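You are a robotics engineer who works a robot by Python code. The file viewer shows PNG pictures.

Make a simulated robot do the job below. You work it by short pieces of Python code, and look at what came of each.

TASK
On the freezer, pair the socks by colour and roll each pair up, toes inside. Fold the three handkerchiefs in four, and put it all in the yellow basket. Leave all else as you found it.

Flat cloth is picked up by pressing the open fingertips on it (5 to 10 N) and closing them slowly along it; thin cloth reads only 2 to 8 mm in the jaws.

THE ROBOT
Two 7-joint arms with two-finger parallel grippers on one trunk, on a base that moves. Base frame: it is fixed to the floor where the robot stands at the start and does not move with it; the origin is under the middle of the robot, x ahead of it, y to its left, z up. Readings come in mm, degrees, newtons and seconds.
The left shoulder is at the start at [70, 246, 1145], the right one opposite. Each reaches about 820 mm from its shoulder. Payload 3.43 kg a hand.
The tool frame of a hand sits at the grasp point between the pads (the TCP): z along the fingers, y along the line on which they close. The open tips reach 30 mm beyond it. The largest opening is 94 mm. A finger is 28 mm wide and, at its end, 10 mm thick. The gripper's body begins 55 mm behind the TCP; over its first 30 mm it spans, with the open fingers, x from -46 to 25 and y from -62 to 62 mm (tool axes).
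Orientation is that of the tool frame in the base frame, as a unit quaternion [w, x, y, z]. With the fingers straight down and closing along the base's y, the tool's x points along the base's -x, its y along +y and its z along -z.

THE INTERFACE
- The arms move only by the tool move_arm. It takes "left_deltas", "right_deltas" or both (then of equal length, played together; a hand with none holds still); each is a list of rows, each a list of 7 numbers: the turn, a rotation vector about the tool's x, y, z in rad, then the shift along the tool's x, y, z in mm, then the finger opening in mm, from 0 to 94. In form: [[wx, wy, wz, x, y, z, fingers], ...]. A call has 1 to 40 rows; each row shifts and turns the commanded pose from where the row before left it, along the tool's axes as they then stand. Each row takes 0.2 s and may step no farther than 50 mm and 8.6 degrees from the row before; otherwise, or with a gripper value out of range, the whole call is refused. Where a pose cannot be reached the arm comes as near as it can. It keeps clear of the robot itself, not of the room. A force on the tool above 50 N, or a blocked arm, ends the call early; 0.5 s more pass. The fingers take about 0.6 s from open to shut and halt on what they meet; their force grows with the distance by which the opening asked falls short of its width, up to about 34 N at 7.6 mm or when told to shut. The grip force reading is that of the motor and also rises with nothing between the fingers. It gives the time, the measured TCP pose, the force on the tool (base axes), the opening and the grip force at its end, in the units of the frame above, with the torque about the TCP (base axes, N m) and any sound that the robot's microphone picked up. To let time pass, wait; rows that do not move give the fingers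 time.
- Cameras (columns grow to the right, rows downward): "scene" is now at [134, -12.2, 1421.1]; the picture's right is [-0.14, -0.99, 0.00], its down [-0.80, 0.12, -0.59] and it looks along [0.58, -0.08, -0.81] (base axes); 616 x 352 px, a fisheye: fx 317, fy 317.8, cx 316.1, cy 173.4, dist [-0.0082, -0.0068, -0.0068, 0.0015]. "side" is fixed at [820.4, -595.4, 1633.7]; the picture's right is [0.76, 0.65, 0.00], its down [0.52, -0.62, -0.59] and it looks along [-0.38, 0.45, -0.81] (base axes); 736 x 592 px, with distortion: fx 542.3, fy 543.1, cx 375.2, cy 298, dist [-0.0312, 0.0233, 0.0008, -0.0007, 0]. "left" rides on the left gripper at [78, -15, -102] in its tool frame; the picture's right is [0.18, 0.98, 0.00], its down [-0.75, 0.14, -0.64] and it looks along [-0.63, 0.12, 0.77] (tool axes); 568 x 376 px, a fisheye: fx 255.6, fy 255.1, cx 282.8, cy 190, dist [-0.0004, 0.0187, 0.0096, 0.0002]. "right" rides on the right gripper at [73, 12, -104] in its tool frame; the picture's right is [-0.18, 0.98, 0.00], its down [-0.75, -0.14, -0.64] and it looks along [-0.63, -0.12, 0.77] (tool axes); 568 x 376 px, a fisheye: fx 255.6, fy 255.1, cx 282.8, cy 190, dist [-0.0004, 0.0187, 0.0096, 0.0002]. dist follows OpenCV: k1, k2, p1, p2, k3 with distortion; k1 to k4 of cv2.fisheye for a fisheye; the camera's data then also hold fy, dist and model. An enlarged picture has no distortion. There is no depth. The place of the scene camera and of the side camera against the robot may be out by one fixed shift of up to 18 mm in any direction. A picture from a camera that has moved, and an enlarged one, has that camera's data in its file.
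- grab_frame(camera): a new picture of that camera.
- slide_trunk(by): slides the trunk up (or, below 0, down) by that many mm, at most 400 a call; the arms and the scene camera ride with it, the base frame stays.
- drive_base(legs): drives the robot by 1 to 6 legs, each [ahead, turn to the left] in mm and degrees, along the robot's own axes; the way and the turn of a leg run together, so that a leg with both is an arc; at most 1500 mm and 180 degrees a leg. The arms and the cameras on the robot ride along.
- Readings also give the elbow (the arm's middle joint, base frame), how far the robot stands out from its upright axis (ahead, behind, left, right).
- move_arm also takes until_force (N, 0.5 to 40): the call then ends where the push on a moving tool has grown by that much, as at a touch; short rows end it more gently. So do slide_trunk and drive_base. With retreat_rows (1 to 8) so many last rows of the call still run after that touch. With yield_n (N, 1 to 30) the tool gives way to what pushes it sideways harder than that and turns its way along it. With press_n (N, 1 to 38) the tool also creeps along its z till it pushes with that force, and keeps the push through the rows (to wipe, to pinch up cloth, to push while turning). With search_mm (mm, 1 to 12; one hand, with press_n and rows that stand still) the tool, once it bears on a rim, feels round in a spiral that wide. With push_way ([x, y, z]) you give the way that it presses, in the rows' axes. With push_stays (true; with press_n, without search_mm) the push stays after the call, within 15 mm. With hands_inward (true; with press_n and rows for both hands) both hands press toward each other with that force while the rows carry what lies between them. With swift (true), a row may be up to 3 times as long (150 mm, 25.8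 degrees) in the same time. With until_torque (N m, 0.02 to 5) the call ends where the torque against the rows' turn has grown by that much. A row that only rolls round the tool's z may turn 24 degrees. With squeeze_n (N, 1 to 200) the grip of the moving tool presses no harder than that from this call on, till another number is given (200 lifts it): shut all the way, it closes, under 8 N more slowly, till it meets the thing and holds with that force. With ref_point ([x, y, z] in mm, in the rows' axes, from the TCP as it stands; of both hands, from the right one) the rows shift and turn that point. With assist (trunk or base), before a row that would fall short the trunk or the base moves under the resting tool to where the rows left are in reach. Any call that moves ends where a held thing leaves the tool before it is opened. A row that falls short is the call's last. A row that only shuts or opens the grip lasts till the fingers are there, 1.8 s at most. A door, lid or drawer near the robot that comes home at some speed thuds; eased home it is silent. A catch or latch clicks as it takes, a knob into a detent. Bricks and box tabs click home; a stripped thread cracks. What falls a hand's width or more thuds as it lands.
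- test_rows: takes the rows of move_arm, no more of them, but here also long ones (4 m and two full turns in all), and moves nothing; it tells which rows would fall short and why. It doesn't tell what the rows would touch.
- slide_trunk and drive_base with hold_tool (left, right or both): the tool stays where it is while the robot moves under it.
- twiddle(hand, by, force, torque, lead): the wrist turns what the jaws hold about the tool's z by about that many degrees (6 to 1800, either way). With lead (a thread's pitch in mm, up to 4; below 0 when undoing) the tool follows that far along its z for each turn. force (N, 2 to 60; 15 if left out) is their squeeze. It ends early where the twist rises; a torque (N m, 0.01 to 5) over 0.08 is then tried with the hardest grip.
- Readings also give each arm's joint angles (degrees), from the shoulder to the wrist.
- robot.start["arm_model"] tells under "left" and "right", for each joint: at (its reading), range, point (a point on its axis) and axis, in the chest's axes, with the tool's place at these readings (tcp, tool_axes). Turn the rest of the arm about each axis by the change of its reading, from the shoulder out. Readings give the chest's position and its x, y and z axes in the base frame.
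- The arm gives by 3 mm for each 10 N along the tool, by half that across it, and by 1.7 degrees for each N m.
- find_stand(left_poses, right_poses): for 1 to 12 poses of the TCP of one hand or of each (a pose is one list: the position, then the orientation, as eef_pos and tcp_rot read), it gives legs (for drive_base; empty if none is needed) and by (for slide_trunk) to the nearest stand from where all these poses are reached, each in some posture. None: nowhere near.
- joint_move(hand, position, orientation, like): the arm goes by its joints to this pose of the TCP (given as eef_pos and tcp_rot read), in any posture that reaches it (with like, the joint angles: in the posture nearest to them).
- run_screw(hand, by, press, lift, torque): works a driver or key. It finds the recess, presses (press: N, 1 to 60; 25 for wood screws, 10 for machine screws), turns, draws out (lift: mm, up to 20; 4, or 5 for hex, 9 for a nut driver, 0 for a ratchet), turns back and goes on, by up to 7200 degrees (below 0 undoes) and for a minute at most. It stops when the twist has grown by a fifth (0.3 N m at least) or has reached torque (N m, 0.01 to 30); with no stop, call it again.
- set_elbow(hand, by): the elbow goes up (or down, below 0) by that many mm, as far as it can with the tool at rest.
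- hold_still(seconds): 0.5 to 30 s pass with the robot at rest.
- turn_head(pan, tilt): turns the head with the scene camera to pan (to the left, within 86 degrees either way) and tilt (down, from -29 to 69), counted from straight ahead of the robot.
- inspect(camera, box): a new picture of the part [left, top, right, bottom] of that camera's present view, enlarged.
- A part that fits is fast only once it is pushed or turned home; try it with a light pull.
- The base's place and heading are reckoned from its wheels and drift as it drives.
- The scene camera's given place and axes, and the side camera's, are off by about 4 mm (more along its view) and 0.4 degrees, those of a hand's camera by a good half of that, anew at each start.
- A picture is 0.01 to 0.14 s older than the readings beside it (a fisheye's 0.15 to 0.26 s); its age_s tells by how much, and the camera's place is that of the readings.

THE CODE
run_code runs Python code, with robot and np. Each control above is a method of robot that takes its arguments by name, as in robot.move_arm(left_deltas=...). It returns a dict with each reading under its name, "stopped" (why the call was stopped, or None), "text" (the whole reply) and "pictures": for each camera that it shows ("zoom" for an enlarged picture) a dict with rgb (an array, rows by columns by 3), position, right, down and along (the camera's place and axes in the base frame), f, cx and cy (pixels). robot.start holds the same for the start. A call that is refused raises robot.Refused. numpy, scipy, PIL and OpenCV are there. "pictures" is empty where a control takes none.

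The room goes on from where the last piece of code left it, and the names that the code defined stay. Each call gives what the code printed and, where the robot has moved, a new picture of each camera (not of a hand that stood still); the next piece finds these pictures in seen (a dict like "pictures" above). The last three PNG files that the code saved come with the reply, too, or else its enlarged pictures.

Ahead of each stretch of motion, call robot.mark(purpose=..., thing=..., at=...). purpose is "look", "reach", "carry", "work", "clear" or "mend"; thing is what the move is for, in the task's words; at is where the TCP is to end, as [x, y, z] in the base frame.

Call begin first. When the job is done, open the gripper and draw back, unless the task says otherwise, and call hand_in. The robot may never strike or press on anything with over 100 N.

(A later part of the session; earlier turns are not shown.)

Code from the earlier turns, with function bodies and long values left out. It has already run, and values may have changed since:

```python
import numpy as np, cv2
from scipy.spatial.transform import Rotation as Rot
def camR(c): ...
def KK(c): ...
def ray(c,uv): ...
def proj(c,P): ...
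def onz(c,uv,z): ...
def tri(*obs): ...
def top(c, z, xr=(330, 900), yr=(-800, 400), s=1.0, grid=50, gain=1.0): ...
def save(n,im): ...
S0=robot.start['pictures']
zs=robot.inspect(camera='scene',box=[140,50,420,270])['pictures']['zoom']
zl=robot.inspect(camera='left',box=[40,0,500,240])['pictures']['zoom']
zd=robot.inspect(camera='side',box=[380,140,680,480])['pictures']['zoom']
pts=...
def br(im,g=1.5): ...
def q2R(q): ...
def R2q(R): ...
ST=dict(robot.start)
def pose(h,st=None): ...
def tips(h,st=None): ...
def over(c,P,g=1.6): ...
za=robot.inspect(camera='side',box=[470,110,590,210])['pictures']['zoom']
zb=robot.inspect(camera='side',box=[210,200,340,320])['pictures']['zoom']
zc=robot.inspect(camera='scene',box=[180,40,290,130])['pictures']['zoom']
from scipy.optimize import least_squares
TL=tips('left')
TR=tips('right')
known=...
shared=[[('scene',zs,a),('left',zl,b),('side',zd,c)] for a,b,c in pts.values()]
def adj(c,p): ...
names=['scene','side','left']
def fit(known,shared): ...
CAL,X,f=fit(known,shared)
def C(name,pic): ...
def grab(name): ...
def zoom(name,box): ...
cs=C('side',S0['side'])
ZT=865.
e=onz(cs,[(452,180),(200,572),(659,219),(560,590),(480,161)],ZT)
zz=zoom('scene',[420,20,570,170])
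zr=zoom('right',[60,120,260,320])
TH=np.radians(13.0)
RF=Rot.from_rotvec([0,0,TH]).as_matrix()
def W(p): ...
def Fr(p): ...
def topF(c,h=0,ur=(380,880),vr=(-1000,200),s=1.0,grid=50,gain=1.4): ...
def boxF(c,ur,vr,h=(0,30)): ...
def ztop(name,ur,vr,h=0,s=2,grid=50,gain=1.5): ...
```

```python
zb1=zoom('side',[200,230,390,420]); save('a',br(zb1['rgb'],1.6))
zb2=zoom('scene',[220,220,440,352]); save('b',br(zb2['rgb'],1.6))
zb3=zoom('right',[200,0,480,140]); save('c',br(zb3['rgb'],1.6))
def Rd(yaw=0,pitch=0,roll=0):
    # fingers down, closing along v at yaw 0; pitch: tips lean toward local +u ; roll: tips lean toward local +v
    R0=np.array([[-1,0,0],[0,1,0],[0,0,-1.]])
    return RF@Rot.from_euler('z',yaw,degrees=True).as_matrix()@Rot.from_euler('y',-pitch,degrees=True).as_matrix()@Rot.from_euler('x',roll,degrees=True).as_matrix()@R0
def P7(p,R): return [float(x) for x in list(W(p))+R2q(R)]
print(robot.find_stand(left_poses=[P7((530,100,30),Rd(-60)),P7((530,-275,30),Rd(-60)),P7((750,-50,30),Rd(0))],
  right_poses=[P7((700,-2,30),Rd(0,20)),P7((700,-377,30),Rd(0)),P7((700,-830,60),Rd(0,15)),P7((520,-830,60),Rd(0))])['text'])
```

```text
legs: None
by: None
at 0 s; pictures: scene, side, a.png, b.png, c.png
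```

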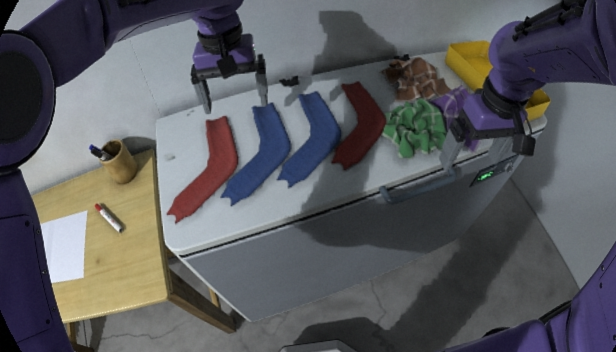

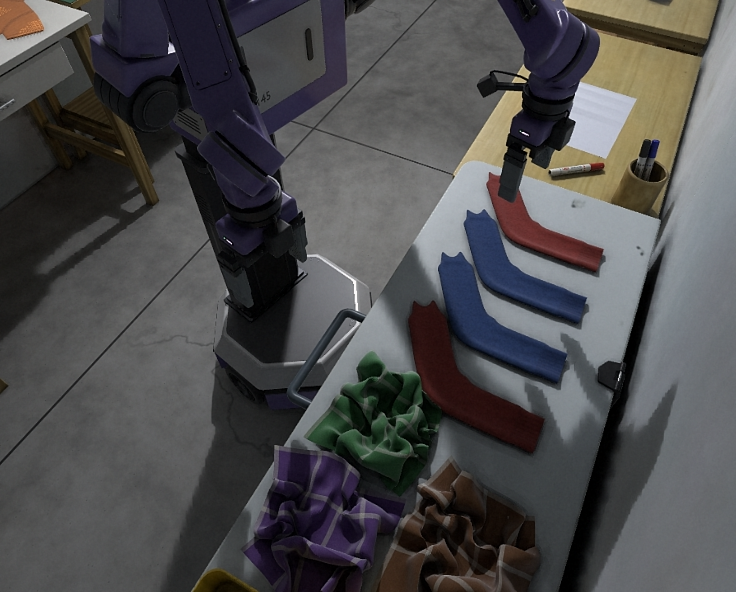

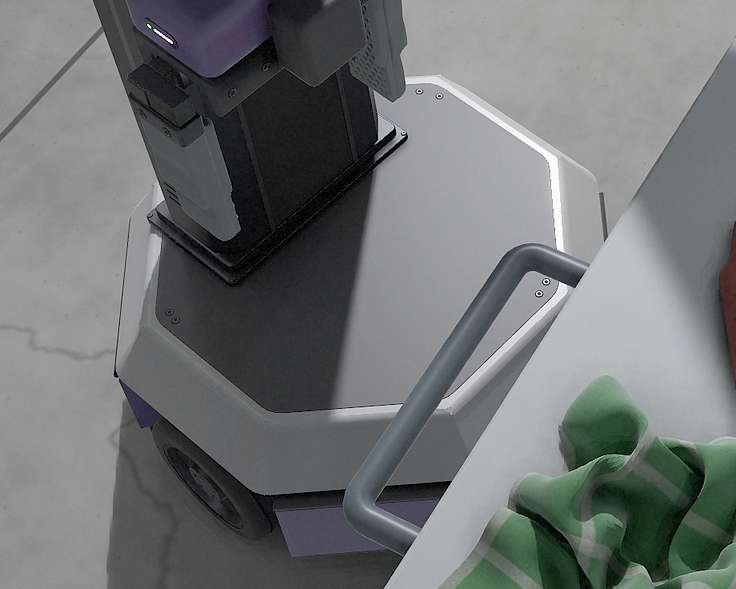

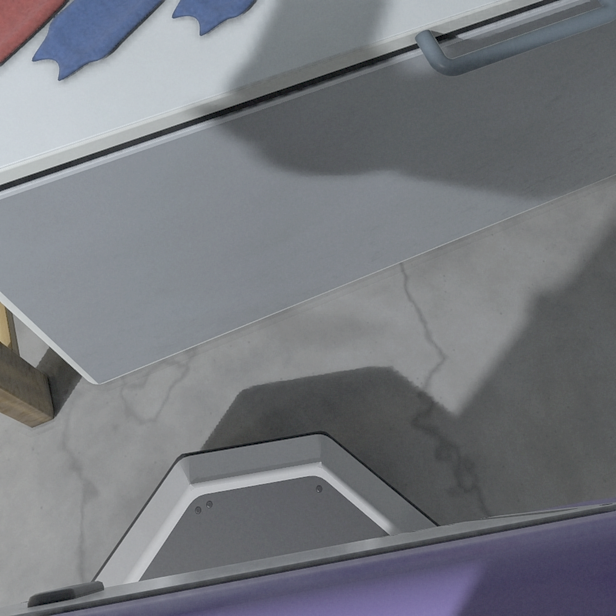

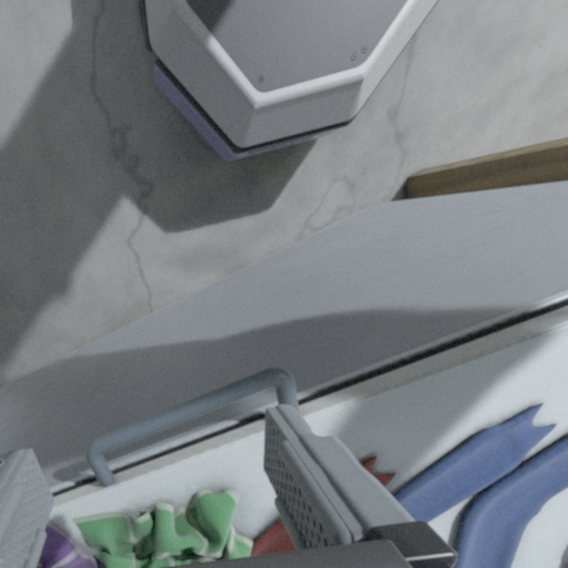

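```python
print('screw',tri((zb1,(546,282)),(zb2,(199,511)),(zb3,(364,50))))
print('FL',tri((zb2,(182,456)),(zb3,(353,122))),'FR',tri((zb2,(324,432)),(zb3,(246,148))))
print('side pts',onz(zb1,[(116,377),(252,494),(603,192),(440,76)],190).round(0))
print('freezer foot',Fr(onz(zb2,[(97,384),(616,176)],0)).round(0), Fr(onz(zb2,[(97,384),(616,176)],30)).round(0))
print('handle',Fr(tri((zb1,(528,258)),(zb3,(277,378)))[0]),Fr(tri((zb1,(358,510)),(zb3,(96,450)))[0]))
AM=robot.start['arm_model']
def FK(h,q,full=False):
    m=AM[h];R=np.eye(3);t=np.zeros(3);pts_=[];axs=[]
    for i in range(7):
        a=np.array(m['axis'][i]);a=a/np.linalg.norm(a);p=np.array(m['point'][i])
        pts_.append(R@p+t);axs.append(R@a)
        Ri=Rot.from_rotvec(a*np.radians(q[i]-m['at'][i])).as_matrix()
        t=t+R@(p-Ri@p);R=R@Ri
    P=R@np.array(m['tcp'])+t;Rt=R@np.array(m['tool_axes']).T
    return (P,Rt,np.array(pts_),np.array(axs)) if full else (P,Rt)
for h in('left','right'):
    P,Rt,pp,ax=FK(h,[0,0,0,2,0,0,0],True);print(h,P.round(),pp.round().tolist(),ax.round(2).tolist(),Rt.round(2).tolist())
```

```text
screw (array([184.2,  77.5, 252.4]), [2.7, 2.6, 4.7])
FL (array([254.1,  98.4, 203.5]), [4.3, 4.3]) FR (array([252.4, -98.6, 231.7]), [5.8, 5.8])
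side pts [[ -94. -254.  190.]
 [ 103. -254.  190.]
 [ 126.  230.  190.]
 [-120.  236.  190.]]
freezer foot [[ 441.  152. -865.]
 [ 429. -904. -865.]] [[ 434.  148. -835.]
 [ 423. -886. -835.]]
handle [ 389.03845409 -302.87733695  -11.1       ] [ 387.36585467 -474.60238583  -14.2       ]
left [  52.  246. -815.] [[70.0, 177.0, 0.0], [70.0, 246.0, 0.0], [70.0, 246.0, -87.0], [40.0, 246.0, -289.0], [66.0, 246.0, -398.0], [58.0, 246.0, -625.0], [56.0, 246.0, -680.0]] [[0.0, -1.0, 0.0], [1.0, -0.0, 0.0], [-0.0, 0.0, 1.0], [-0.0, 1.0, -0.0], [0.03, 0.0, 1.0], [0.02, -0.87, 0.5], [0.03, -0.0, 1.0]] [[-1.0, 0.0, -0.03], [0.0, 1.0, 0.0], [0.03, 0.0, -1.0]]
right [  52. -246. -815.] [[70.0, -177.0, 0.0], [70.0, -246.0, 0.0], [70.0, -246.0, -87.0], [40.0, -246.0, -289.0], [66.0, -246.0, -397.0], [58.0, -246.0, -625.0], [56.0, -246.0, -680.0]] [[0.0, -1.0, 0.0], [-1.0, 0.0, -0.0], [0.0, -0.0, -1.0], [0.0, 1.0, -0.0], [-0.03, -0.0, -1.0], [-0.02, -0.87, -0.5], [-0.03, -0.0, -1.0]] [[-1.0, -0.0, -0.03], [-0.0, 1.0, -0.0], [0.03, -0.0, -1.0]]
at 0 s; pictures: none, as the robot has not moved
```

```python
def sim(legs,p=(2.4,-0.6),h=-13.1):
    p=np.array(p,float)
    for d,t in legs:
        for i in range(50):
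            h+=t/100;p+=d/50*np.array([np.cos(np.radians(h)),np.sin(np.radians(h))]);h+=t/100
    return p.round(1),round(h,1)
legs=[[58,-60],[138,0],[58,83]]
print(sim(legs))
def upd(r):
    global ST
    ST.update({k:v for k,v in r.items() if k not in('pictures',)}); return r
def show(r=None):
    s=ST
    for h in('left','right'):
        p,R=pose(h); print(h,'F',Fr(p).round(1),'z',(RF.T@R[:,2]).round(2),'y',(RF.T@R[:,1]).round(2),'gap',s[h+'_finger_gap'],'gf',s[h+'_finger_force'],'F',s[h+'_wrist_force'],'q',s[h+'_joint angles'],'elb',Fr(s[h+'_elbow']).round())
    print('t',s['time_s'],'stopped',s['stopped'],'base',s['robot x, y, heading'],'chest',s['chest position'])
robot.mark(purpose='reach',thing='socks',at=[float(x) for x in W((690,-20,200))])
r=upd(robot.drive_base(legs=legs)); print(r['text']); show()
```

```text
(array([ 128.2, -198.3]), 9.9)
time_s: 7.7
left_eef_pos: [664.3, 149.1, 1064.9]
left_tcp_rot: [0.0, -0.211, 0.977, 0.0]
left_wrist_force: [0.0, 0.0, -0.5]
left_torque: [-0.01, 0.01, -0.01]
left_finger_gap: 94.0
left_finger_force: 0.1
left_joint angles: [138.0, -5.6, 22.0, 68.8, 12.8, -83.4, 48.0]
left_elbow: [339.0, 142.0, 1340.0]
right_eef_pos: [666.9, -279.0, 1049.3]
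right_tcp_rot: [0.001, -0.21, 0.978, 0.001]
right_wrist_force: [-0.2, 0.6, -0.3]
right_torque: [-0.1, -0.02, 0.0]
right_finger_gap: 94.0
right_finger_force: 0.1
right_joint angles: [169.5, -12.5, -17.1, 122.1, 35.5, -61.7, -10.0]
right_elbow: [383.0, -277.0, 1420.0]
trunk travel left (down, up): [-725.0, 115.0]
robot x, y, heading: [165.7, -165.3, 24.3]
stands out: [640.0, 270.0, 310.0, 370.0]
chest position: [167.6, -163.5, 1144.9]
chest axes: [[0.9111, 0.4122, 0.0], [-0.4122, 0.9111, 0.0004], [0.0002, -0.0004, 1.0]]
head pan, tilt: [-8.2, 53.8]
left F [680.8  -4.2 199.9] z [ 0.  0. -1.] y [-0.2   0.98  0.  ] gap 94.0 gf 0.1 F [0.0, 0.0, -0.5] q [138.0, -5.6, 22.0, 68.8, 12.8, -83.4, 48.0] elb [362.  62. 475.]
right F [ 587.  -421.9  184.3] z [ 0.  0. -1.] y [-0.19  0.98  0.  ] gap 94.0 gf 0.1 F [-0.2, 0.6, -0.3] q [169.5, -12.5, -17.1, 122.1, 35.5, -61.7, -10.0] elb [ 311. -356.  555.]
t 7.7 stopped None base [165.7, -165.3, 24.3] chest [167.6, -163.5, 1144.9]
at 8 s; pictures: scene, right, left, side
```

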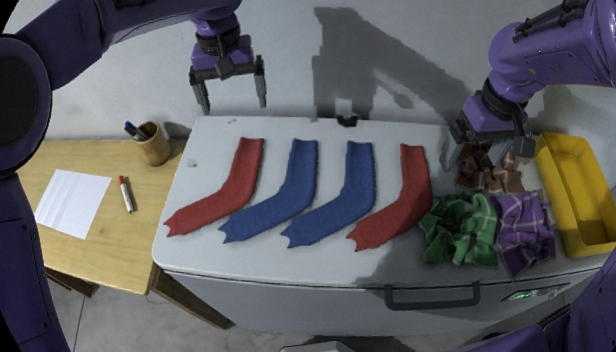

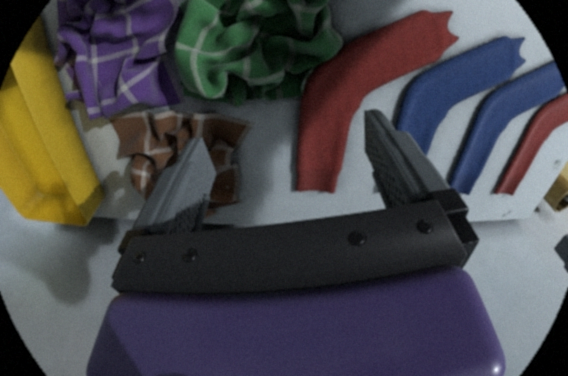

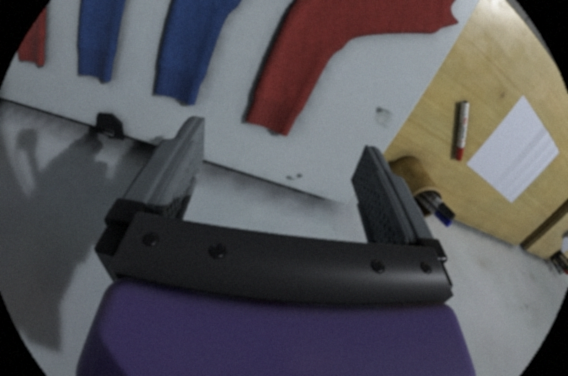

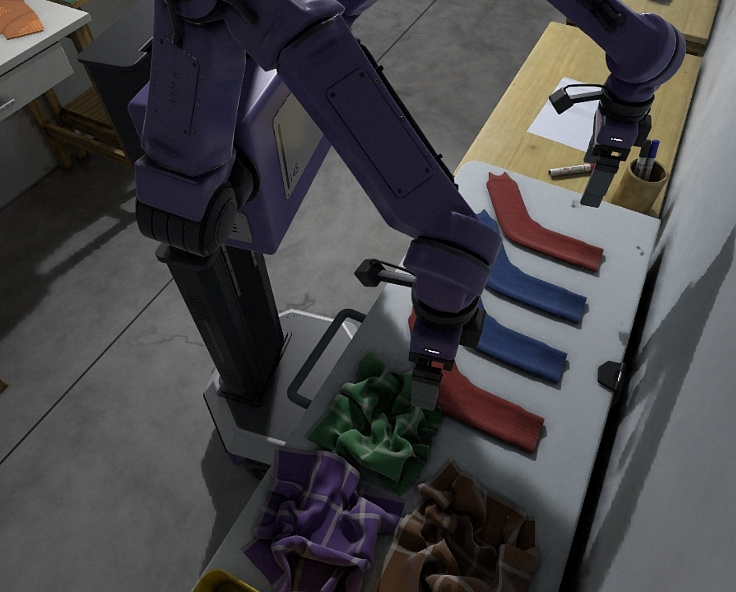

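```python
print({k:(v if k!='rgb' else 0) for k,v in seen['side'].items()})
print({k:(v if k!='rgb' else 0) for k,v in seen['scene'].items()})
za=zoom('side',[400,130,680,354]);
zs2=zoom('scene',[150,100,450,270]); zr2=zoom('right',[280,0,568,230]); zl2=zoom('left',[60,0,480,220])
save('a',br(zs2['rgb'],1.1));save('b',br(zr2['rgb'],1.3));save('c',br(zl2['rgb'],1.3))
```

```text
{'position': array([ 820.4, -595.4, 1633.7]), 'right': array([0.7632, 0.6462, 0.    ]), 'down': array([ 0.5224, -0.617 , -0.5886]), 'along': array([-0.3804,  0.4492, -0.8084]), 'f': 542.3, 'cx': 375.2, 'cy': 298.0, 'fy': 543.1, 'dist': array([-0.0312,  0.0233,  0.0008, -0.0007,  0.    ]), 'model': 'radial', 'age_s': 0.05, 'rgb': 0}
{'position': array([ 294.6, -119.5, 1421.1]), 'right': array([ 2.774e-01, -9.608e-01, -4.000e-04]), 'down': array([-0.7754, -0.2236, -0.5905]), 'along': array([ 0.5673,  0.1642, -0.807 ]), 'f': 317.0, 'cx': 316.1, 'cy': 173.4, 'fy': 317.8, 'dist': array([-0.0082, -0.0068, -0.0068,  0.0015]), 'model': 'fisheye', 'age_s': 0.224, 'rgb': 0}
at 8 s; pictures: a.png, b.png, c.png
```

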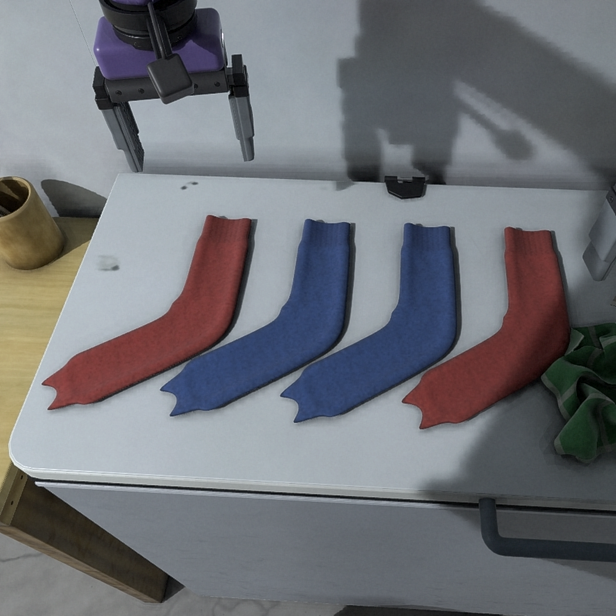

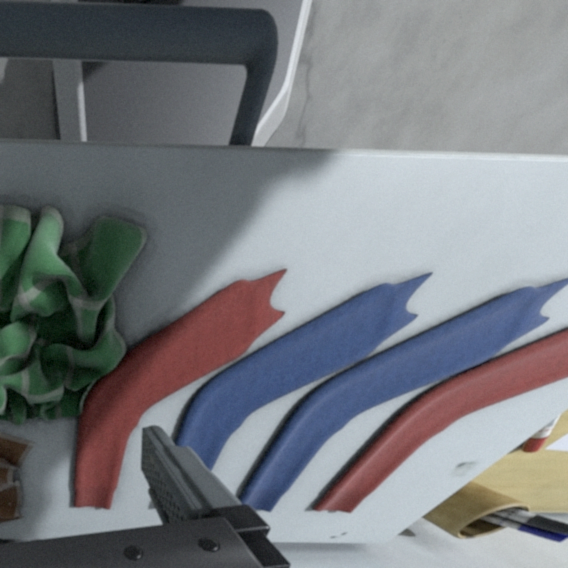

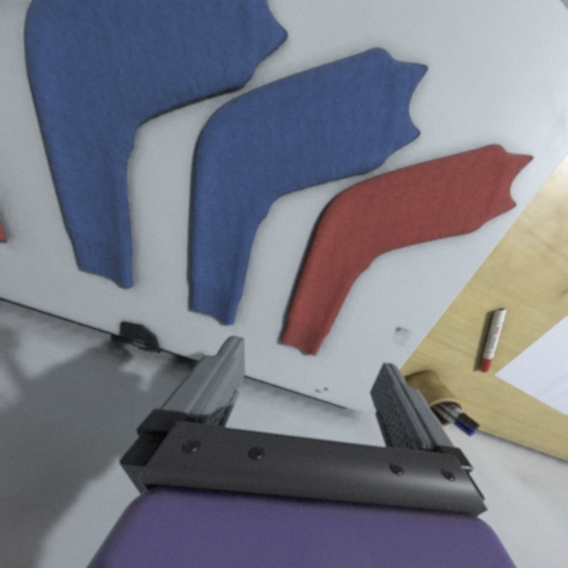

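```python
obs={'b1L':[(zs2,(160,388)),(zr2,(548,316)),(zl2,(420,134))],
'b1R':[(zs2,(170,416)),(zl2,(428,66))],
'b2L':[(zs2,(280,395)),(zr2,(418,314)),(zl2,(287,35))],
'b2R':[(zs2,(294,422)),(zr2,(432,273))],
'r2L':[(zs2,(402,402)),(zr2,(284,311))],
'r2R':[(zs2,(419,429)),(zr2,(287,269))],
'r1L':[(zs2,(42,383)),(zl2,(516,206))],
'r1R':[(zs2,(48,409)),(zl2,(534,156))],
'stain':[(zs2,(107,263)),(zl2,(401,335)),(zr2,(464,469))]}
for k,o in obs.items():
    p,e=tri(*o); print(k,Fr(p).round(1),e,[Fr(onz(c,uv,ZT+2)[0])[:2].round(1).tolist() for c,uv in o])
print(Fr(X).round(1))
za=zoom('side',[550,140,650,220]); save('a',over(za,tips('left'),2))
zb=zoom('side',[380,340,480,420]); save('b',over(zb,tips('right'),2))
zc=zoom('scene',[180,40,290,130]); save('c',over(zc,tips('left'),1.3))
```

```text
b1L [514.8  31.9   4.4] [1.2, 0.6, 0.7] [[516.6, 34.0], [514.6, 34.6], [513.8, 31.8]]
b1R [485.3  14.5   5.9] [0.8, 0.8] [[486.8, 16.6], [483.9, 14.4]]
b2L [514.3 -92.2   4.9] [1.2, 0.4, 1.0] [[515.1, -90.7], [514.7, -88.9], [513.5, -93.7]]
b2R [ 486.9 -107.8    4.7] [1.1, 1.1] [[486.9, -108.0], [487.6, -103.9]]
r2L [ 514.1 -215.5    1.6] [0.1, 0.1] [[513.8, -215.5], [514.2, -215.6]]
r2R [ 486.3 -231.6    3.2] [0.8, 0.8] [[486.0, -232.1], [486.8, -230.2]]
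r1L [515.  156.3   4. ] [0.2, 0.2] [[515.9, 157.8], [514.3, 157.3]]
r1R [485.9 137.9   6.7] [0.6, 0.6] [[487.9, 141.3], [484.1, 140.0]]
stain [675.3 134.5   3.8] [2.1, 2.0, 2.5] [[675.2, 137.1], [674.5, 133.5], [679.2, 140.4]]
[[ 674.6  134.1    1.3]
 [ 515.8   31.2    0.9]
 [ 487.3   13.1    1.9]
 [ 515.2  -93.9    1.2]
 [ 486.4 -110.9    3.1]
 [ 512.9 -219.1    2.4]
 [ 485.2 -236.9    3.3]
 [ 748.8   25.3   10.9]
 [ 748.   -99.5   11.8]]
[[241.0, 159.0], [243.0, 131.0], [368.0, 153.0], [367.0, 181.0], [219.0, 435.0], [216.0, 466.0], [351.0, 491.0], [352.0, 460.0]]
[[370.0, -46.0], [382.0, -91.0], [534.0, -55.0], [523.0, -10.0], [249.0, 414.0], [235.0, 467.0], [401.0, 510.0], [414.0, 456.0]]
[[211.0, 485.0], [183.0, 487.0], [188.0, 435.0], [216.0, 433.0], [473.0, 458.0], [501.0, 456.0], [497.0, 405.0], [470.0, 408.0]]
at 8 s; pictures: a.png, b.png, c.png
```

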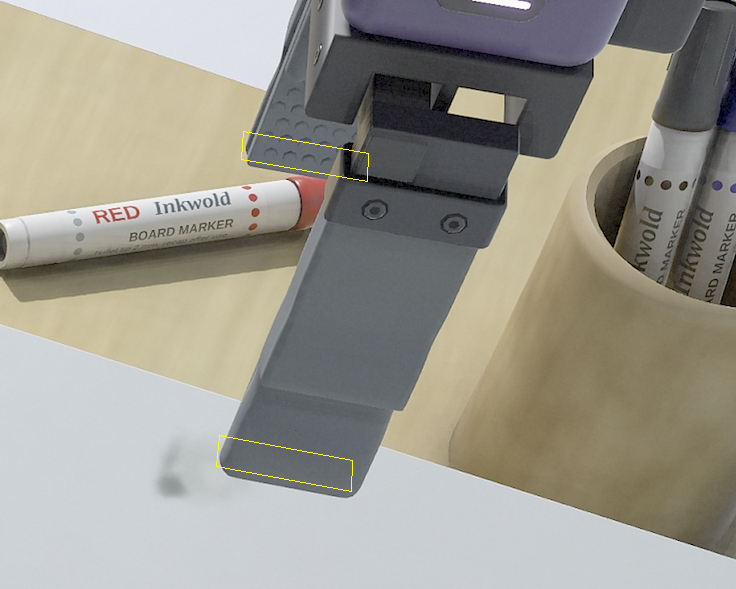

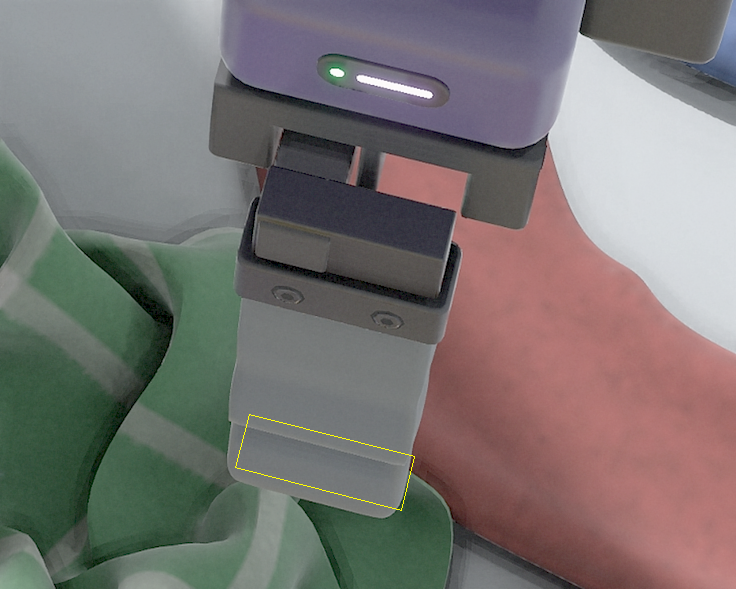

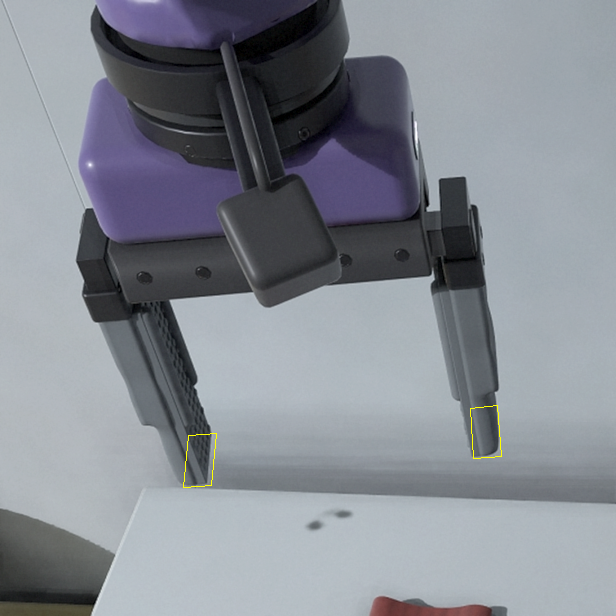

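```python
from scipy.interpolate import PchipInterpolator
def tipF(h):
    p,R=pose(h); return Fr(p+30*R[:,2])
def K(tip,R,g,n=None):
    # keyframe: fingertip centre in lid axes, orientation, opening
    return dict(p=W(tip)-30*R[:,2],R=R,g=float(g),n=n)
GAP={'left':94.,'right':94.}
def plan(keys,v=42,w=7.0,gv=22,ease=True,start=None):
    hs=[h for h in keys if keys[h]]; N=len(keys[hs[0]])
    seq={}
    for h in hs:
        p,R=pose(h) if not(start and h in start) else (start[h]['p'],start[h]['R'])
        g=GAP[h] if not(start and h in start) else start[h]['g']
        seq[h]=[dict(p=p,R=R,g=g,n=None)]+keys[h]
    T=[]
    for i in range(N):
        n=1;fix=None
        for h in hs:
            a,b=seq[h][i],seq[h][i+1]
            n=max(n,np.linalg.norm(b['p']-a['p'])/v,np.degrees(Rot.from_matrix(a['R'].T@b['R']).magnitude())/w,abs(b['g']-a['g'])/gv)
            if b['n']: fix=max(fix or 0,b['n'])
        T.append(max(n,fix or 0))
    t=np.r_[0,np.cumsum(T)]
    for extra in range(0,200):
        n=int(np.ceil(t[-1]))+(1 if ease else 0)+extra
        s=np.arange(1,n+1)/n
        if ease and n>2:
            vel=np.ones(n);vel[0]=vel[-1]=0.5; s=np.cumsum(vel)/vel.sum()
        tt=s*t[-1];out={};ok=True
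        for h in hs:
            P=PchipInterpolator(t,np.array([Fr(k['p']+30*k['R'][:,2]) for k in seq[h]]))(tt)
            G=np.interp(tt,t,[k['g'] for k in seq[h]])
            Rs=[]
            for x in tt:
                i=min(np.searchsorted(t,x,side='right')-1,N-1);f=(x-t[i])/(t[i+1]-t[i]);a,b=seq[h][i]['R'],seq[h][i+1]['R']
                Rs.append(a@Rot.from_rotvec(Rot.from_matrix(a.T@b).as_rotvec()*f).as_matrix())
            p0,R0=seq[h][0]['p'],seq[h][0]['R'];rows=[]
            for p,R,g in zip(P,Rs,G):
                p=W(p)-30*R[:,2]; rv=Rot.from_matrix(R0.T@R).as_rotvec();d=R0.T@(p-p0)
                if np.linalg.norm(d)>49 or np.degrees(np.linalg.norm(rv))>8.5: ok=False
                rows.append([float(x) for x in rv]+[float(x) for x in d]+[float(np.clip(g,0,94))]);p0,R0=p,R
            out[h+'_deltas']=rows
        if ok: return out
def test(rows):
    n=len(next(iter(rows.values())))
    if n>40:
        k=int(np.ceil(n/40));new={}
        for h,rs in rows.items():
            L=[]
            for i in range(0,n,k):
                R=np.eye(3);p=np.zeros(3)
                for r in rs[i:i+k]: p=p+R@np.array(r[3:6]);R=R@Rot.from_rotvec(r[:3]).as_matrix()
                L.append([float(x) for x in Rot.from_matrix(R).as_rotvec()]+[float(x) for x in p]+[r[6]])
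            new[h]=L
        rows=new
    r=robot.test_rows(**rows); print(n,'rows:',r['text']); return r
def run(rows,**kw):
    n=len(next(iter(rows.values())));k=int(np.ceil(n/40));m=int(np.ceil(n/k))
    for i in range(0,n,m):
        r=upd(robot.move_arm(**{h:x[i:i+m] for h,x in rows.items()},**kw))
        for h,x in rows.items(): GAP[h[:-7]]=x[i:i+m][-1][6]
        extra=[l for l in r['text'].split('\n') if not any(l.startswith(a) for a in('time_s','left_','right_','trunk travel','robot x','stands out','chest','head pan'))]
        if extra: print('>>',' | '.join(extra))
        if r['stopped']: print('STOPPED',r['stopped']); break
    return r
def go(left=None,right=None,kw={},**a): return run(plan({'left':left,'right':right},**a),**kw)
def tgo(left=None,right=None,**a): return test(plan({'left':left,'right':right},**a))
def show():
    s=ST
    for h in('left','right'):
        p,R=pose(h); print(h,'tip',tipF(h).round(1),'z',(RF.T@R[:,2]).round(2),'y',(RF.T@R[:,1]).round(2),'gap',s[h+'_finger_gap'],'gf',s[h+'_finger_force'],'F',s[h+'_wrist_force'],'q',s[h+'_joint angles'],'elb',Fr(s[h+'_elbow']).round())
    print('t',s['time_s'],'stopped',s['stopped'],'chest',s['chest position'])
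def mark(purpose,thing,tip): robot.mark(purpose=purpose,thing=thing,at=[round(float(x),1) for x in W(np.array(tip,float)+[0,0,30])])
V0=dict(r1=-2.,b1=-126.5,b2=-251.,r2=-375.)
def foot(s,d): return np.array([500.4+0.5*d,V0[s]+149.5-0.866*d])
def leg(s,d): return np.array([749-d,V0[s]])
def H(xy,h): return (xy[0],xy[1],h)
RL=Rd(-60);RR=Rd(15)
fa,la=foot('b2',48),leg('b2',42); fb,lb=foot('b1',48),leg('b1',42)
L=[K(H(fa+[10,15],70),RL,36),K(H(fa,18),RL,36)];R_=[K(H(la+[-5,-15],70),RR,36),K(H(la,18),RR,36)]
tgo(L,R_)
tgo(L+[K(H(fb,60),RL,5),K(H(fb,10),RL,5)],R_+[K(H(lb,60),RR,5),K(H(lb,10),RR,5)])
```

```text
13 rows: every row is in reach
21 rows: every row is in reach
at 8 s; pictures: scene, side
```

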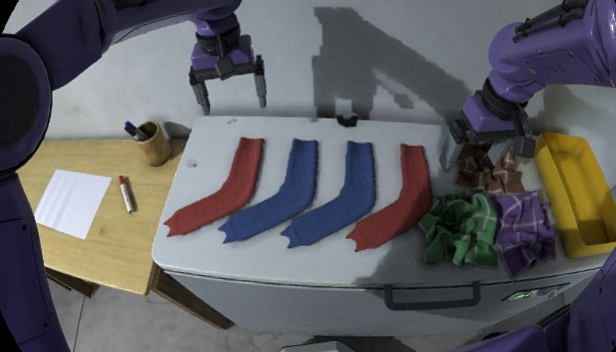

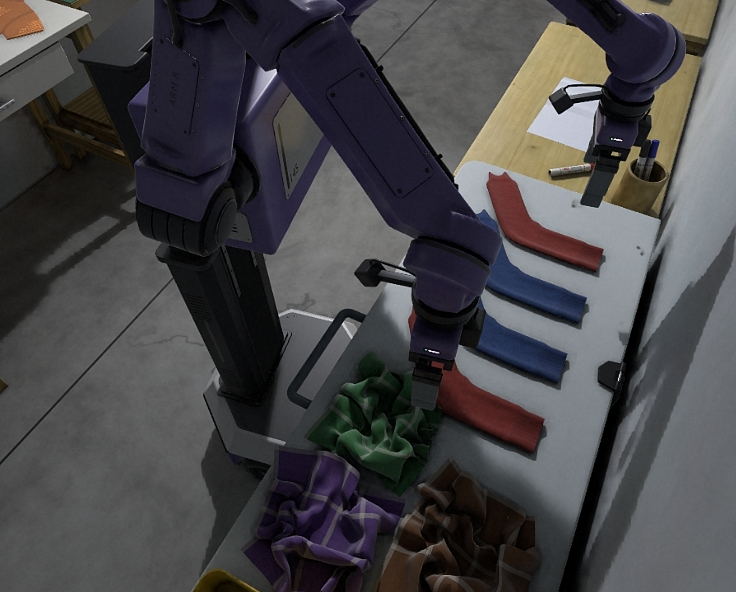

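```python
mark('reach','blue sock',H(la,0))
go(L,R_); show()
z=zoom('scene',[220,90,440,270]); save('a',br(z['rgb'],1.2))
```

```text
>> left joints allow a turn about the tool's z of: [220.0, -30.0] | right joints allow a turn about the tool's z of: [40.0, -240.0]
left tip [ 524.1 -143.    18.2] z [-0.  0. -1.] y [ 0.87  0.5  -0.  ] gap 36.0 gf 0.0 F [0.5, -1.3, -0.9] q [138.0, -9.9, 40.6, 104.4, -18.3, -47.9, 2.7] elb [361.  32. 474.]
right tip [ 706.7 -251.    17.5] z [ 0. -0. -1.] y [-0.25  0.97 -0.  ] gap 36.8 gf 0.0 F [-0.1, 0.3, 0.0] q [132.6, -11.2, 2.2, 86.5, 22.0, -53.2, 14.9] elb [ 456. -323.  450.]
t 11.3 stopped None chest [167.4, -163.1, 1144.6]
at 11 s; pictures: scene, right, left, side, a.png
```

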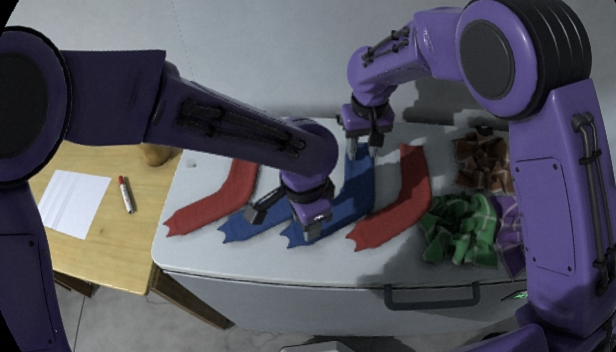

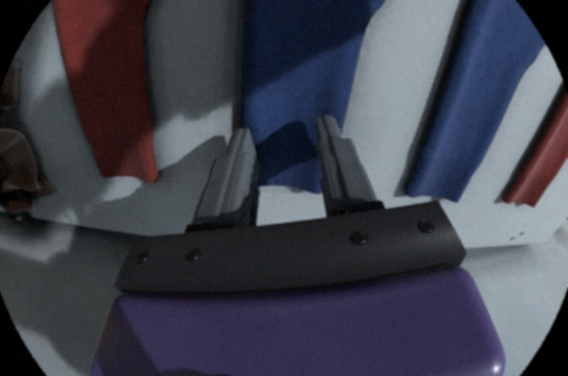

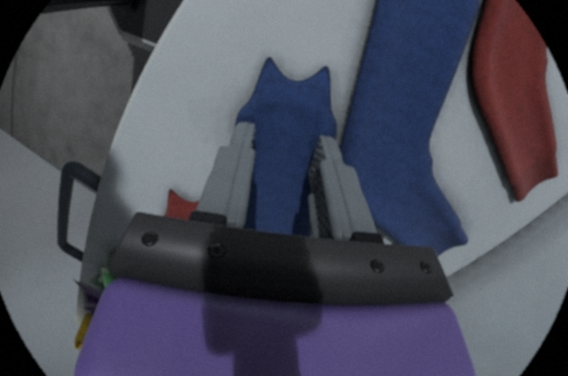

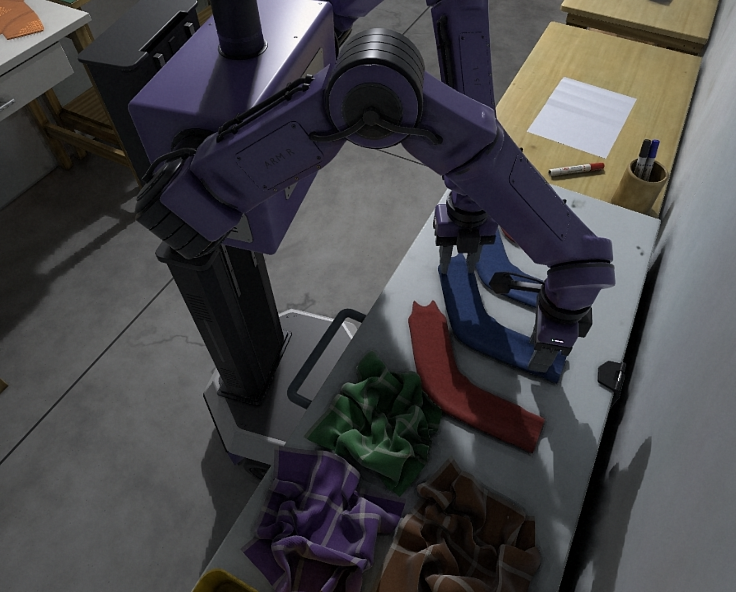

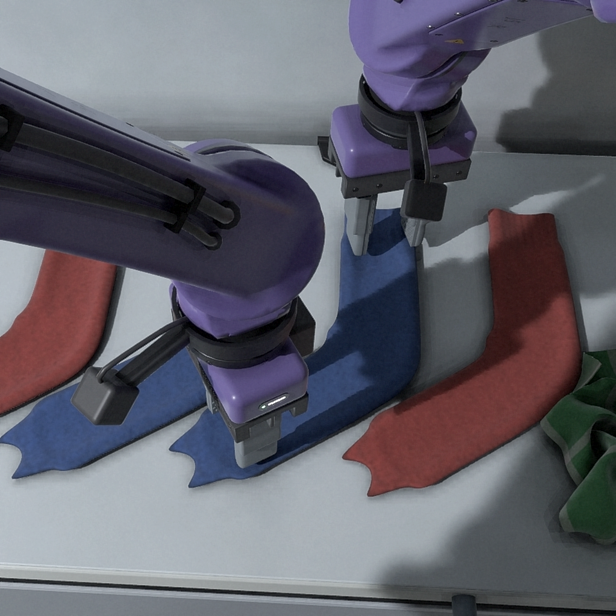

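```python
def still(n,g): return [[0,0,0,0,0,0,float(g)] for _ in range(n)]
def shut(g0,g1,step=4):
    n=max(1,int(np.ceil(abs(g0-g1)/step))); return [[0,0,0,0,0,0,float(g)] for g in np.linspace(g0,g1,n+1)[1:]]
go([K(H(fa,5),RL,36)],[K(H(la,5),RR,36)]); show()
r=run({'left_deltas':still(5,36),'right_deltas':still(5,36)},press_n=6); print(r['text']); show()
```

```text
>> left joints allow a turn about the tool's z of: [220.0, -20.0] | right joints allow a turn about the tool's z of: [50.0, -240.0]
left tip [ 524.9 -143.1    4.9] z [ 0.01  0.   -1.  ] y [0.86 0.51 0.01] gap 36.0 gf 0.0 F [0.9, -1.0, -0.4] q [136.9, -11.4, 39.5, 104.3, -19.5, -45.3, 2.9] elb [365.  26. 469.]
right tip [ 706.9 -251.3    5.6] z [-0.    0.01 -1.  ] y [-0.26  0.96  0.01] gap 35.9 gf 0.0 F [0.1, 0.1, -0.4] q [131.0, -10.7, 2.3, 86.2, 21.6, -51.6, 13.6] elb [ 462. -324.  444.]
t 12.4 stopped None chest [167.5, -163.2, 1144.6]
>> left joints allow a turn about the tool's z of: [220.0, -20.0] | right joints allow a turn about the tool's z of: [50.0, -240.0]
time_s: 13.6
left_eef_pos: [543.3, -21.4, 897.2]
left_tcp_rot: [0.003, 0.396, 0.918, 0.002]
left_wrist_force: [1.1, -0.2, 6.9]
left_mean force: [0.99, -0.63, 3.63]
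left_torque: [-0.02, 0.1, -0.09]
left_finger_gap: 36.0
left_finger_force: 0.1
left_joint angles: [136.5, -11.6, 39.2, 104.1, -19.7, -44.8, 2.8]
left_elbow: [352.0, 106.0, 1332.0]
right_eef_pos: [745.4, -86.0, 898.0]
right_tcp_rot: [0.002, -0.244, 0.97, 0.002]
right_wrist_force: [0.0, -0.2, 6.3]
right_mean force: [0.05, -0.17, 3.81]
right_torque: [-0.01, -0.03, 0.03]
right_finger_gap: 35.9
right_finger_force: 0.0
right_joint angles: [130.5, -10.8, 2.2, 85.9, 21.4, -51.2, 13.5]
right_elbow: [524.0, -212.0, 1307.0]
left joints allow a turn about the tool's z of: [220.0, -20.0]
right joints allow a turn about the tool's z of: [50.0, -240.0]
trunk travel left (down, up): [-725.0, 115.0]
robot x, y, heading: [165.8, -165.3, 24.3]
stands out: [610.0, 270.0, 310.0, 310.0]
chest position: [166.2, -163.3, 1144.7]
chest axes: [[0.9114, 0.4115, 0.0011], [-0.4115, 0.9114, -0.0003], [-0.0011, -0.0002, 1.0]]
head pan, tilt: [-8.2, 53.8]
left tip [ 524.8 -143.1    2.2] z [ 0.01 -0.   -1.  ] y [0.86 0.51 0.01] gap 36.0 gf 0.1 F [1.1, -0.2, 6.9] q [136.5, -11.6, 39.2, 104.1, -19.7, -44.8, 2.8] elb [367.  24. 467.]
right tip [ 707.1 -251.4    3. ] z [ 0.  0. -1.] y [-0.26  0.96  0.  ] gap 35.9 gf 0.0 F [0.0, -0.2, 6.3] q [130.5, -10.8, 2.2, 85.9, 21.4, -51.2, 13.5] elb [ 463. -324.  442.]
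t 13.6 stopped None chest [166.2, -163.3, 1144.7]
at 14 s; pictures: scene, right, left, side
```

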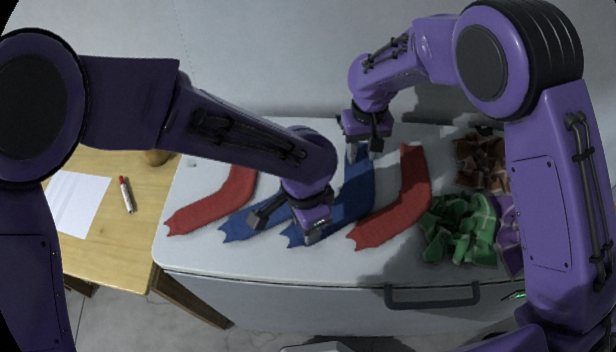

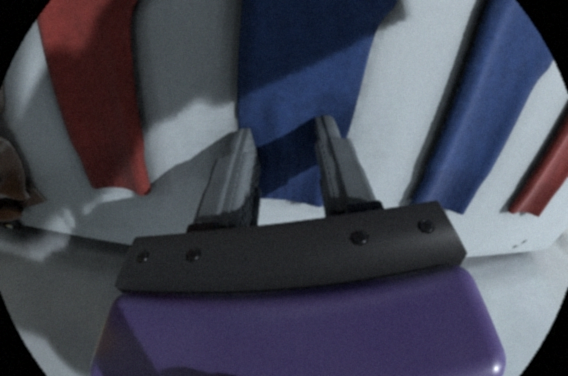

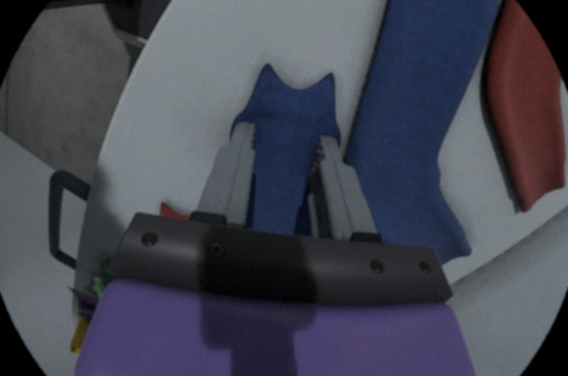

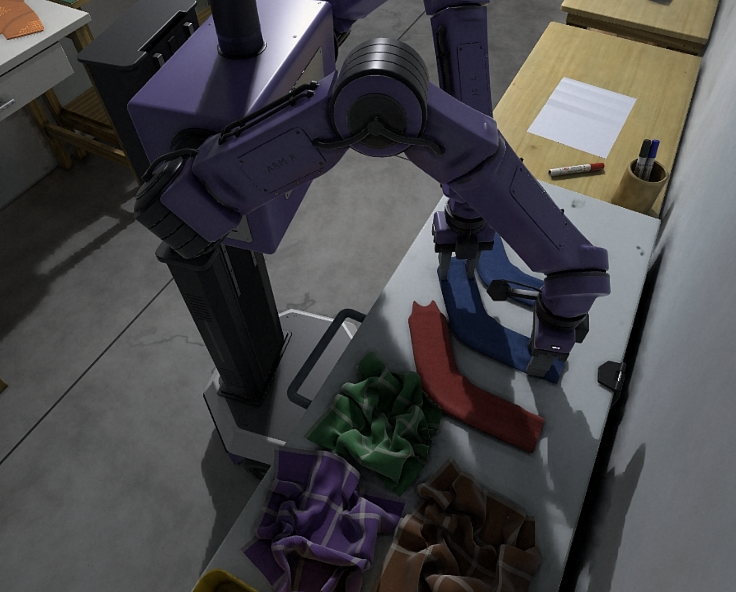

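```python
_run=run
def run(rows,**kw):
    n=len(next(iter(rows.values())));k=int(np.ceil(n/40));m=int(np.ceil(n/k))
    for i in range(0,n,m):
        r=upd(robot.move_arm(**{h:x[i:i+m] for h,x in rows.items()},**kw))
        for h,x in rows.items(): GAP[h[:-7]]=x[i:i+m][-1][6]
        extra=[l for l in r['text'].split('\n') if not any(l.startswith(a) for a in('time_s','left_','right_','trunk travel','robot x','stands out','chest','head pan','left joints','right joints'))]
        if extra: print('>>',' | '.join(extra))
        if r['stopped']: print('STOPPED',r['stopped']); break
    return r
r=run({'left_deltas':shut(36,0)+still(1,0),'right_deltas':shut(36,0)+still(1,0)},press_n=6); show()
mark('carry','blue sock',H(lb,10))
go([K(H(fa+[0,8],55),RL,0,4)],[K(H(la+[0,8],55),RR,0,4)]); show()
z=zoom('scene',[220,90,440,270]); save('a',br(z['rgb'],1.2))
z=zoom('side',[410,220,610,400]); save('b',br(z['rgb'],1.7))
```

```text
left tip [ 524.3 -143.6    2.3] z [ 0.01 -0.   -1.  ] y [0.86 0.5  0.  ] gap 3.4 gf 34.1 F [0.8, -0.5, 6.0] q [136.5, -11.6, 39.3, 104.2, -19.6, -44.7, 2.6] elb [367.  25. 467.]
right tip [ 706.6 -251.     3.1] z [-0.    0.01 -1.  ] y [-0.26  0.96  0.01] gap 3.4 gf 33.9 F [0.2, -0.7, 5.6] q [130.4, -10.7, 2.2, 85.7, 21.5, -51.8, 13.8] elb [ 464. -325.  441.]
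t 17.7 stopped None chest [166.4, -163.3, 1144.6]
left tip [ 524.7 -134.4   52.1] z [-0.  0. -1.] y [0.87 0.5  0.  ] gap 3.4 gf 33.6 F [1.1, -1.4, -0.7] q [142.1, -6.4, 42.0, 105.8, -15.5, -52.5, 2.1] elb [346.  45. 491.]
right tip [ 707.9 -243.    51.2] z [-0. -0. -1.] y [-0.26  0.97 -0.  ] gap 3.4 gf 34.0 F [0.0, -0.5, 0.1] q [136.0, -11.1, 3.4, 85.3, 22.9, -58.9, 17.5] elb [ 446. -325.  463.]
t 19.3 stopped None chest [167.6, -163.0, 1144.6]
at 19 s; pictures: scene, right, left, side, a.png, b.png
```

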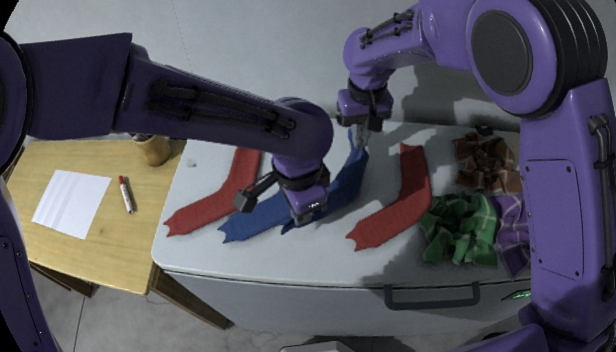

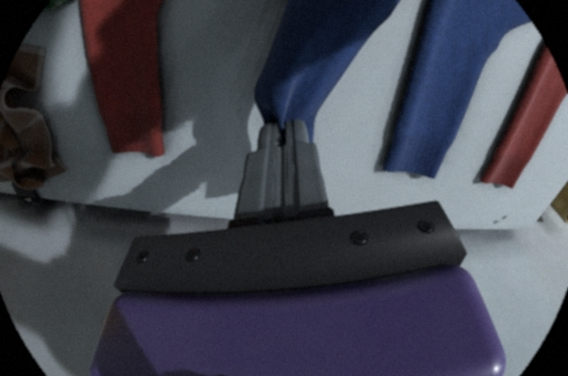

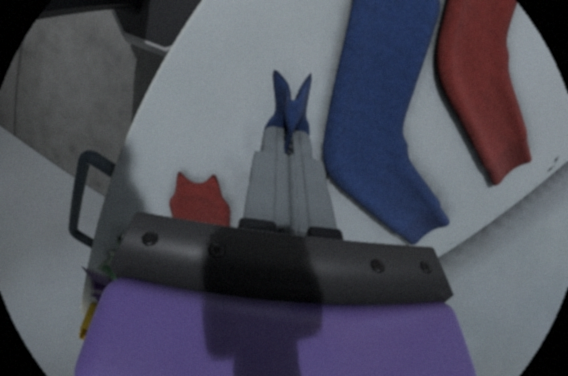

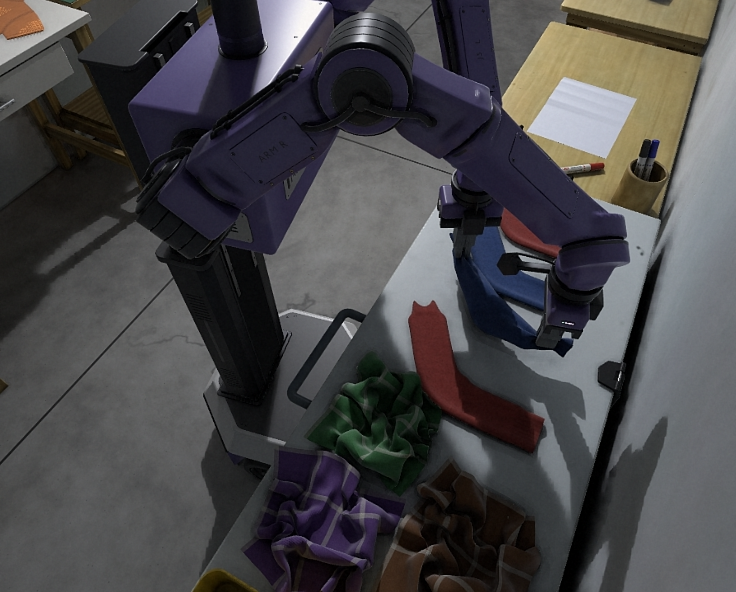

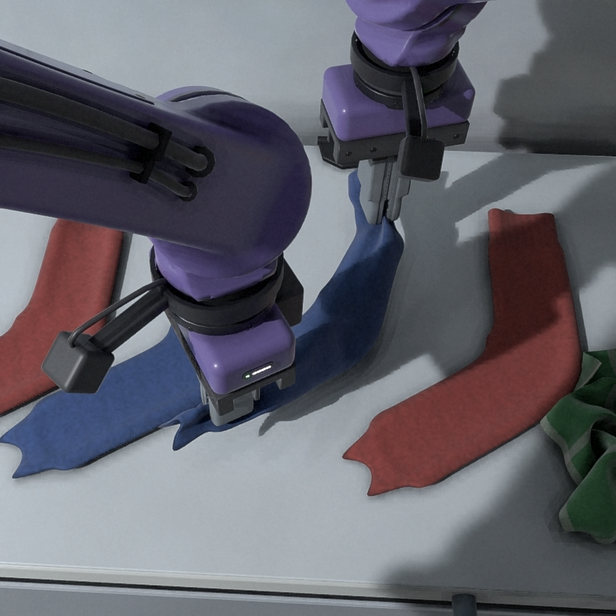

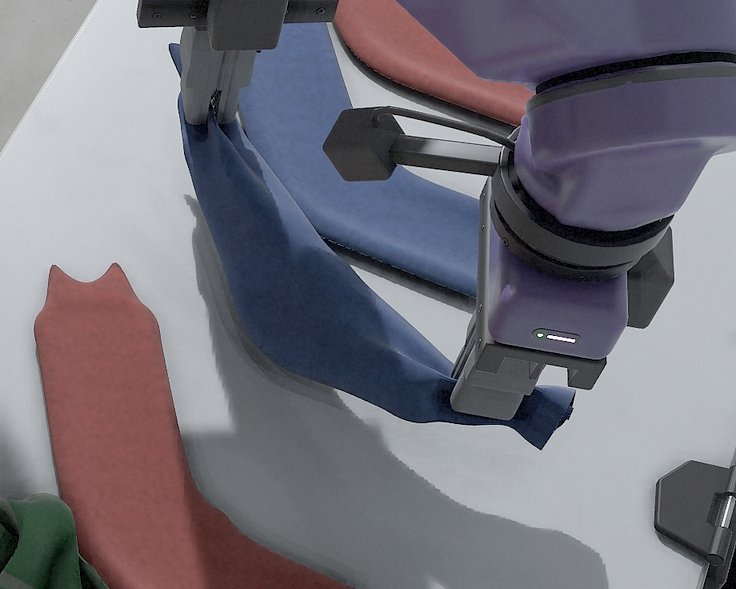

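```python
def both(off,h,g,n=None,f=None,l=None,RL_=None,RR_=None):
    return K(H(f+off,h),RL if RL_ is None else RL_,g,n),K(H(l+off,h),RR if RR_ is None else RR_,g,n)
ks=[both(np.array(o,float),h,0,n,fb,lb) for o,h,n in[((-4,-95),88,2),((-12,-32),88,3),((-10,-22),62,2),((-2,-4),34,2),((0,0),12,2)]]
go([k[0] for k in ks],[k[1] for k in ks]); show()
z=zoom('scene',[180,90,400,270]); save('a',br(z['rgb'],1.2))
z=zoom('side',[430,180,630,360]); save('b',br(z['rgb'],1.7))
```

```text
left tip [524. -19.  12.] z [-0.   -0.01 -1.  ] y [ 0.87  0.5  -0.  ] gap 3.4 gf 33.7 F [1.6, -1.7, -0.3] q [139.9, 5.7, 28.9, 114.7, -27.1, -43.0, -8.0] elb [346. 113. 485.]
right tip [ 706.9 -127.2   12.4] z [ 0. -0. -1.] y [-0.26  0.97 -0.  ] gap 3.4 gf 34.1 F [-1.1, 0.1, 0.2] q [121.8, -13.1, 18.4, 67.4, 5.9, -63.6, 40.9] elb [ 476. -302.  404.]
t 22.3 stopped None chest [167.5, -163.2, 1145.2]
at 22 s; pictures: scene, right, left, side, a.png, b.png
```

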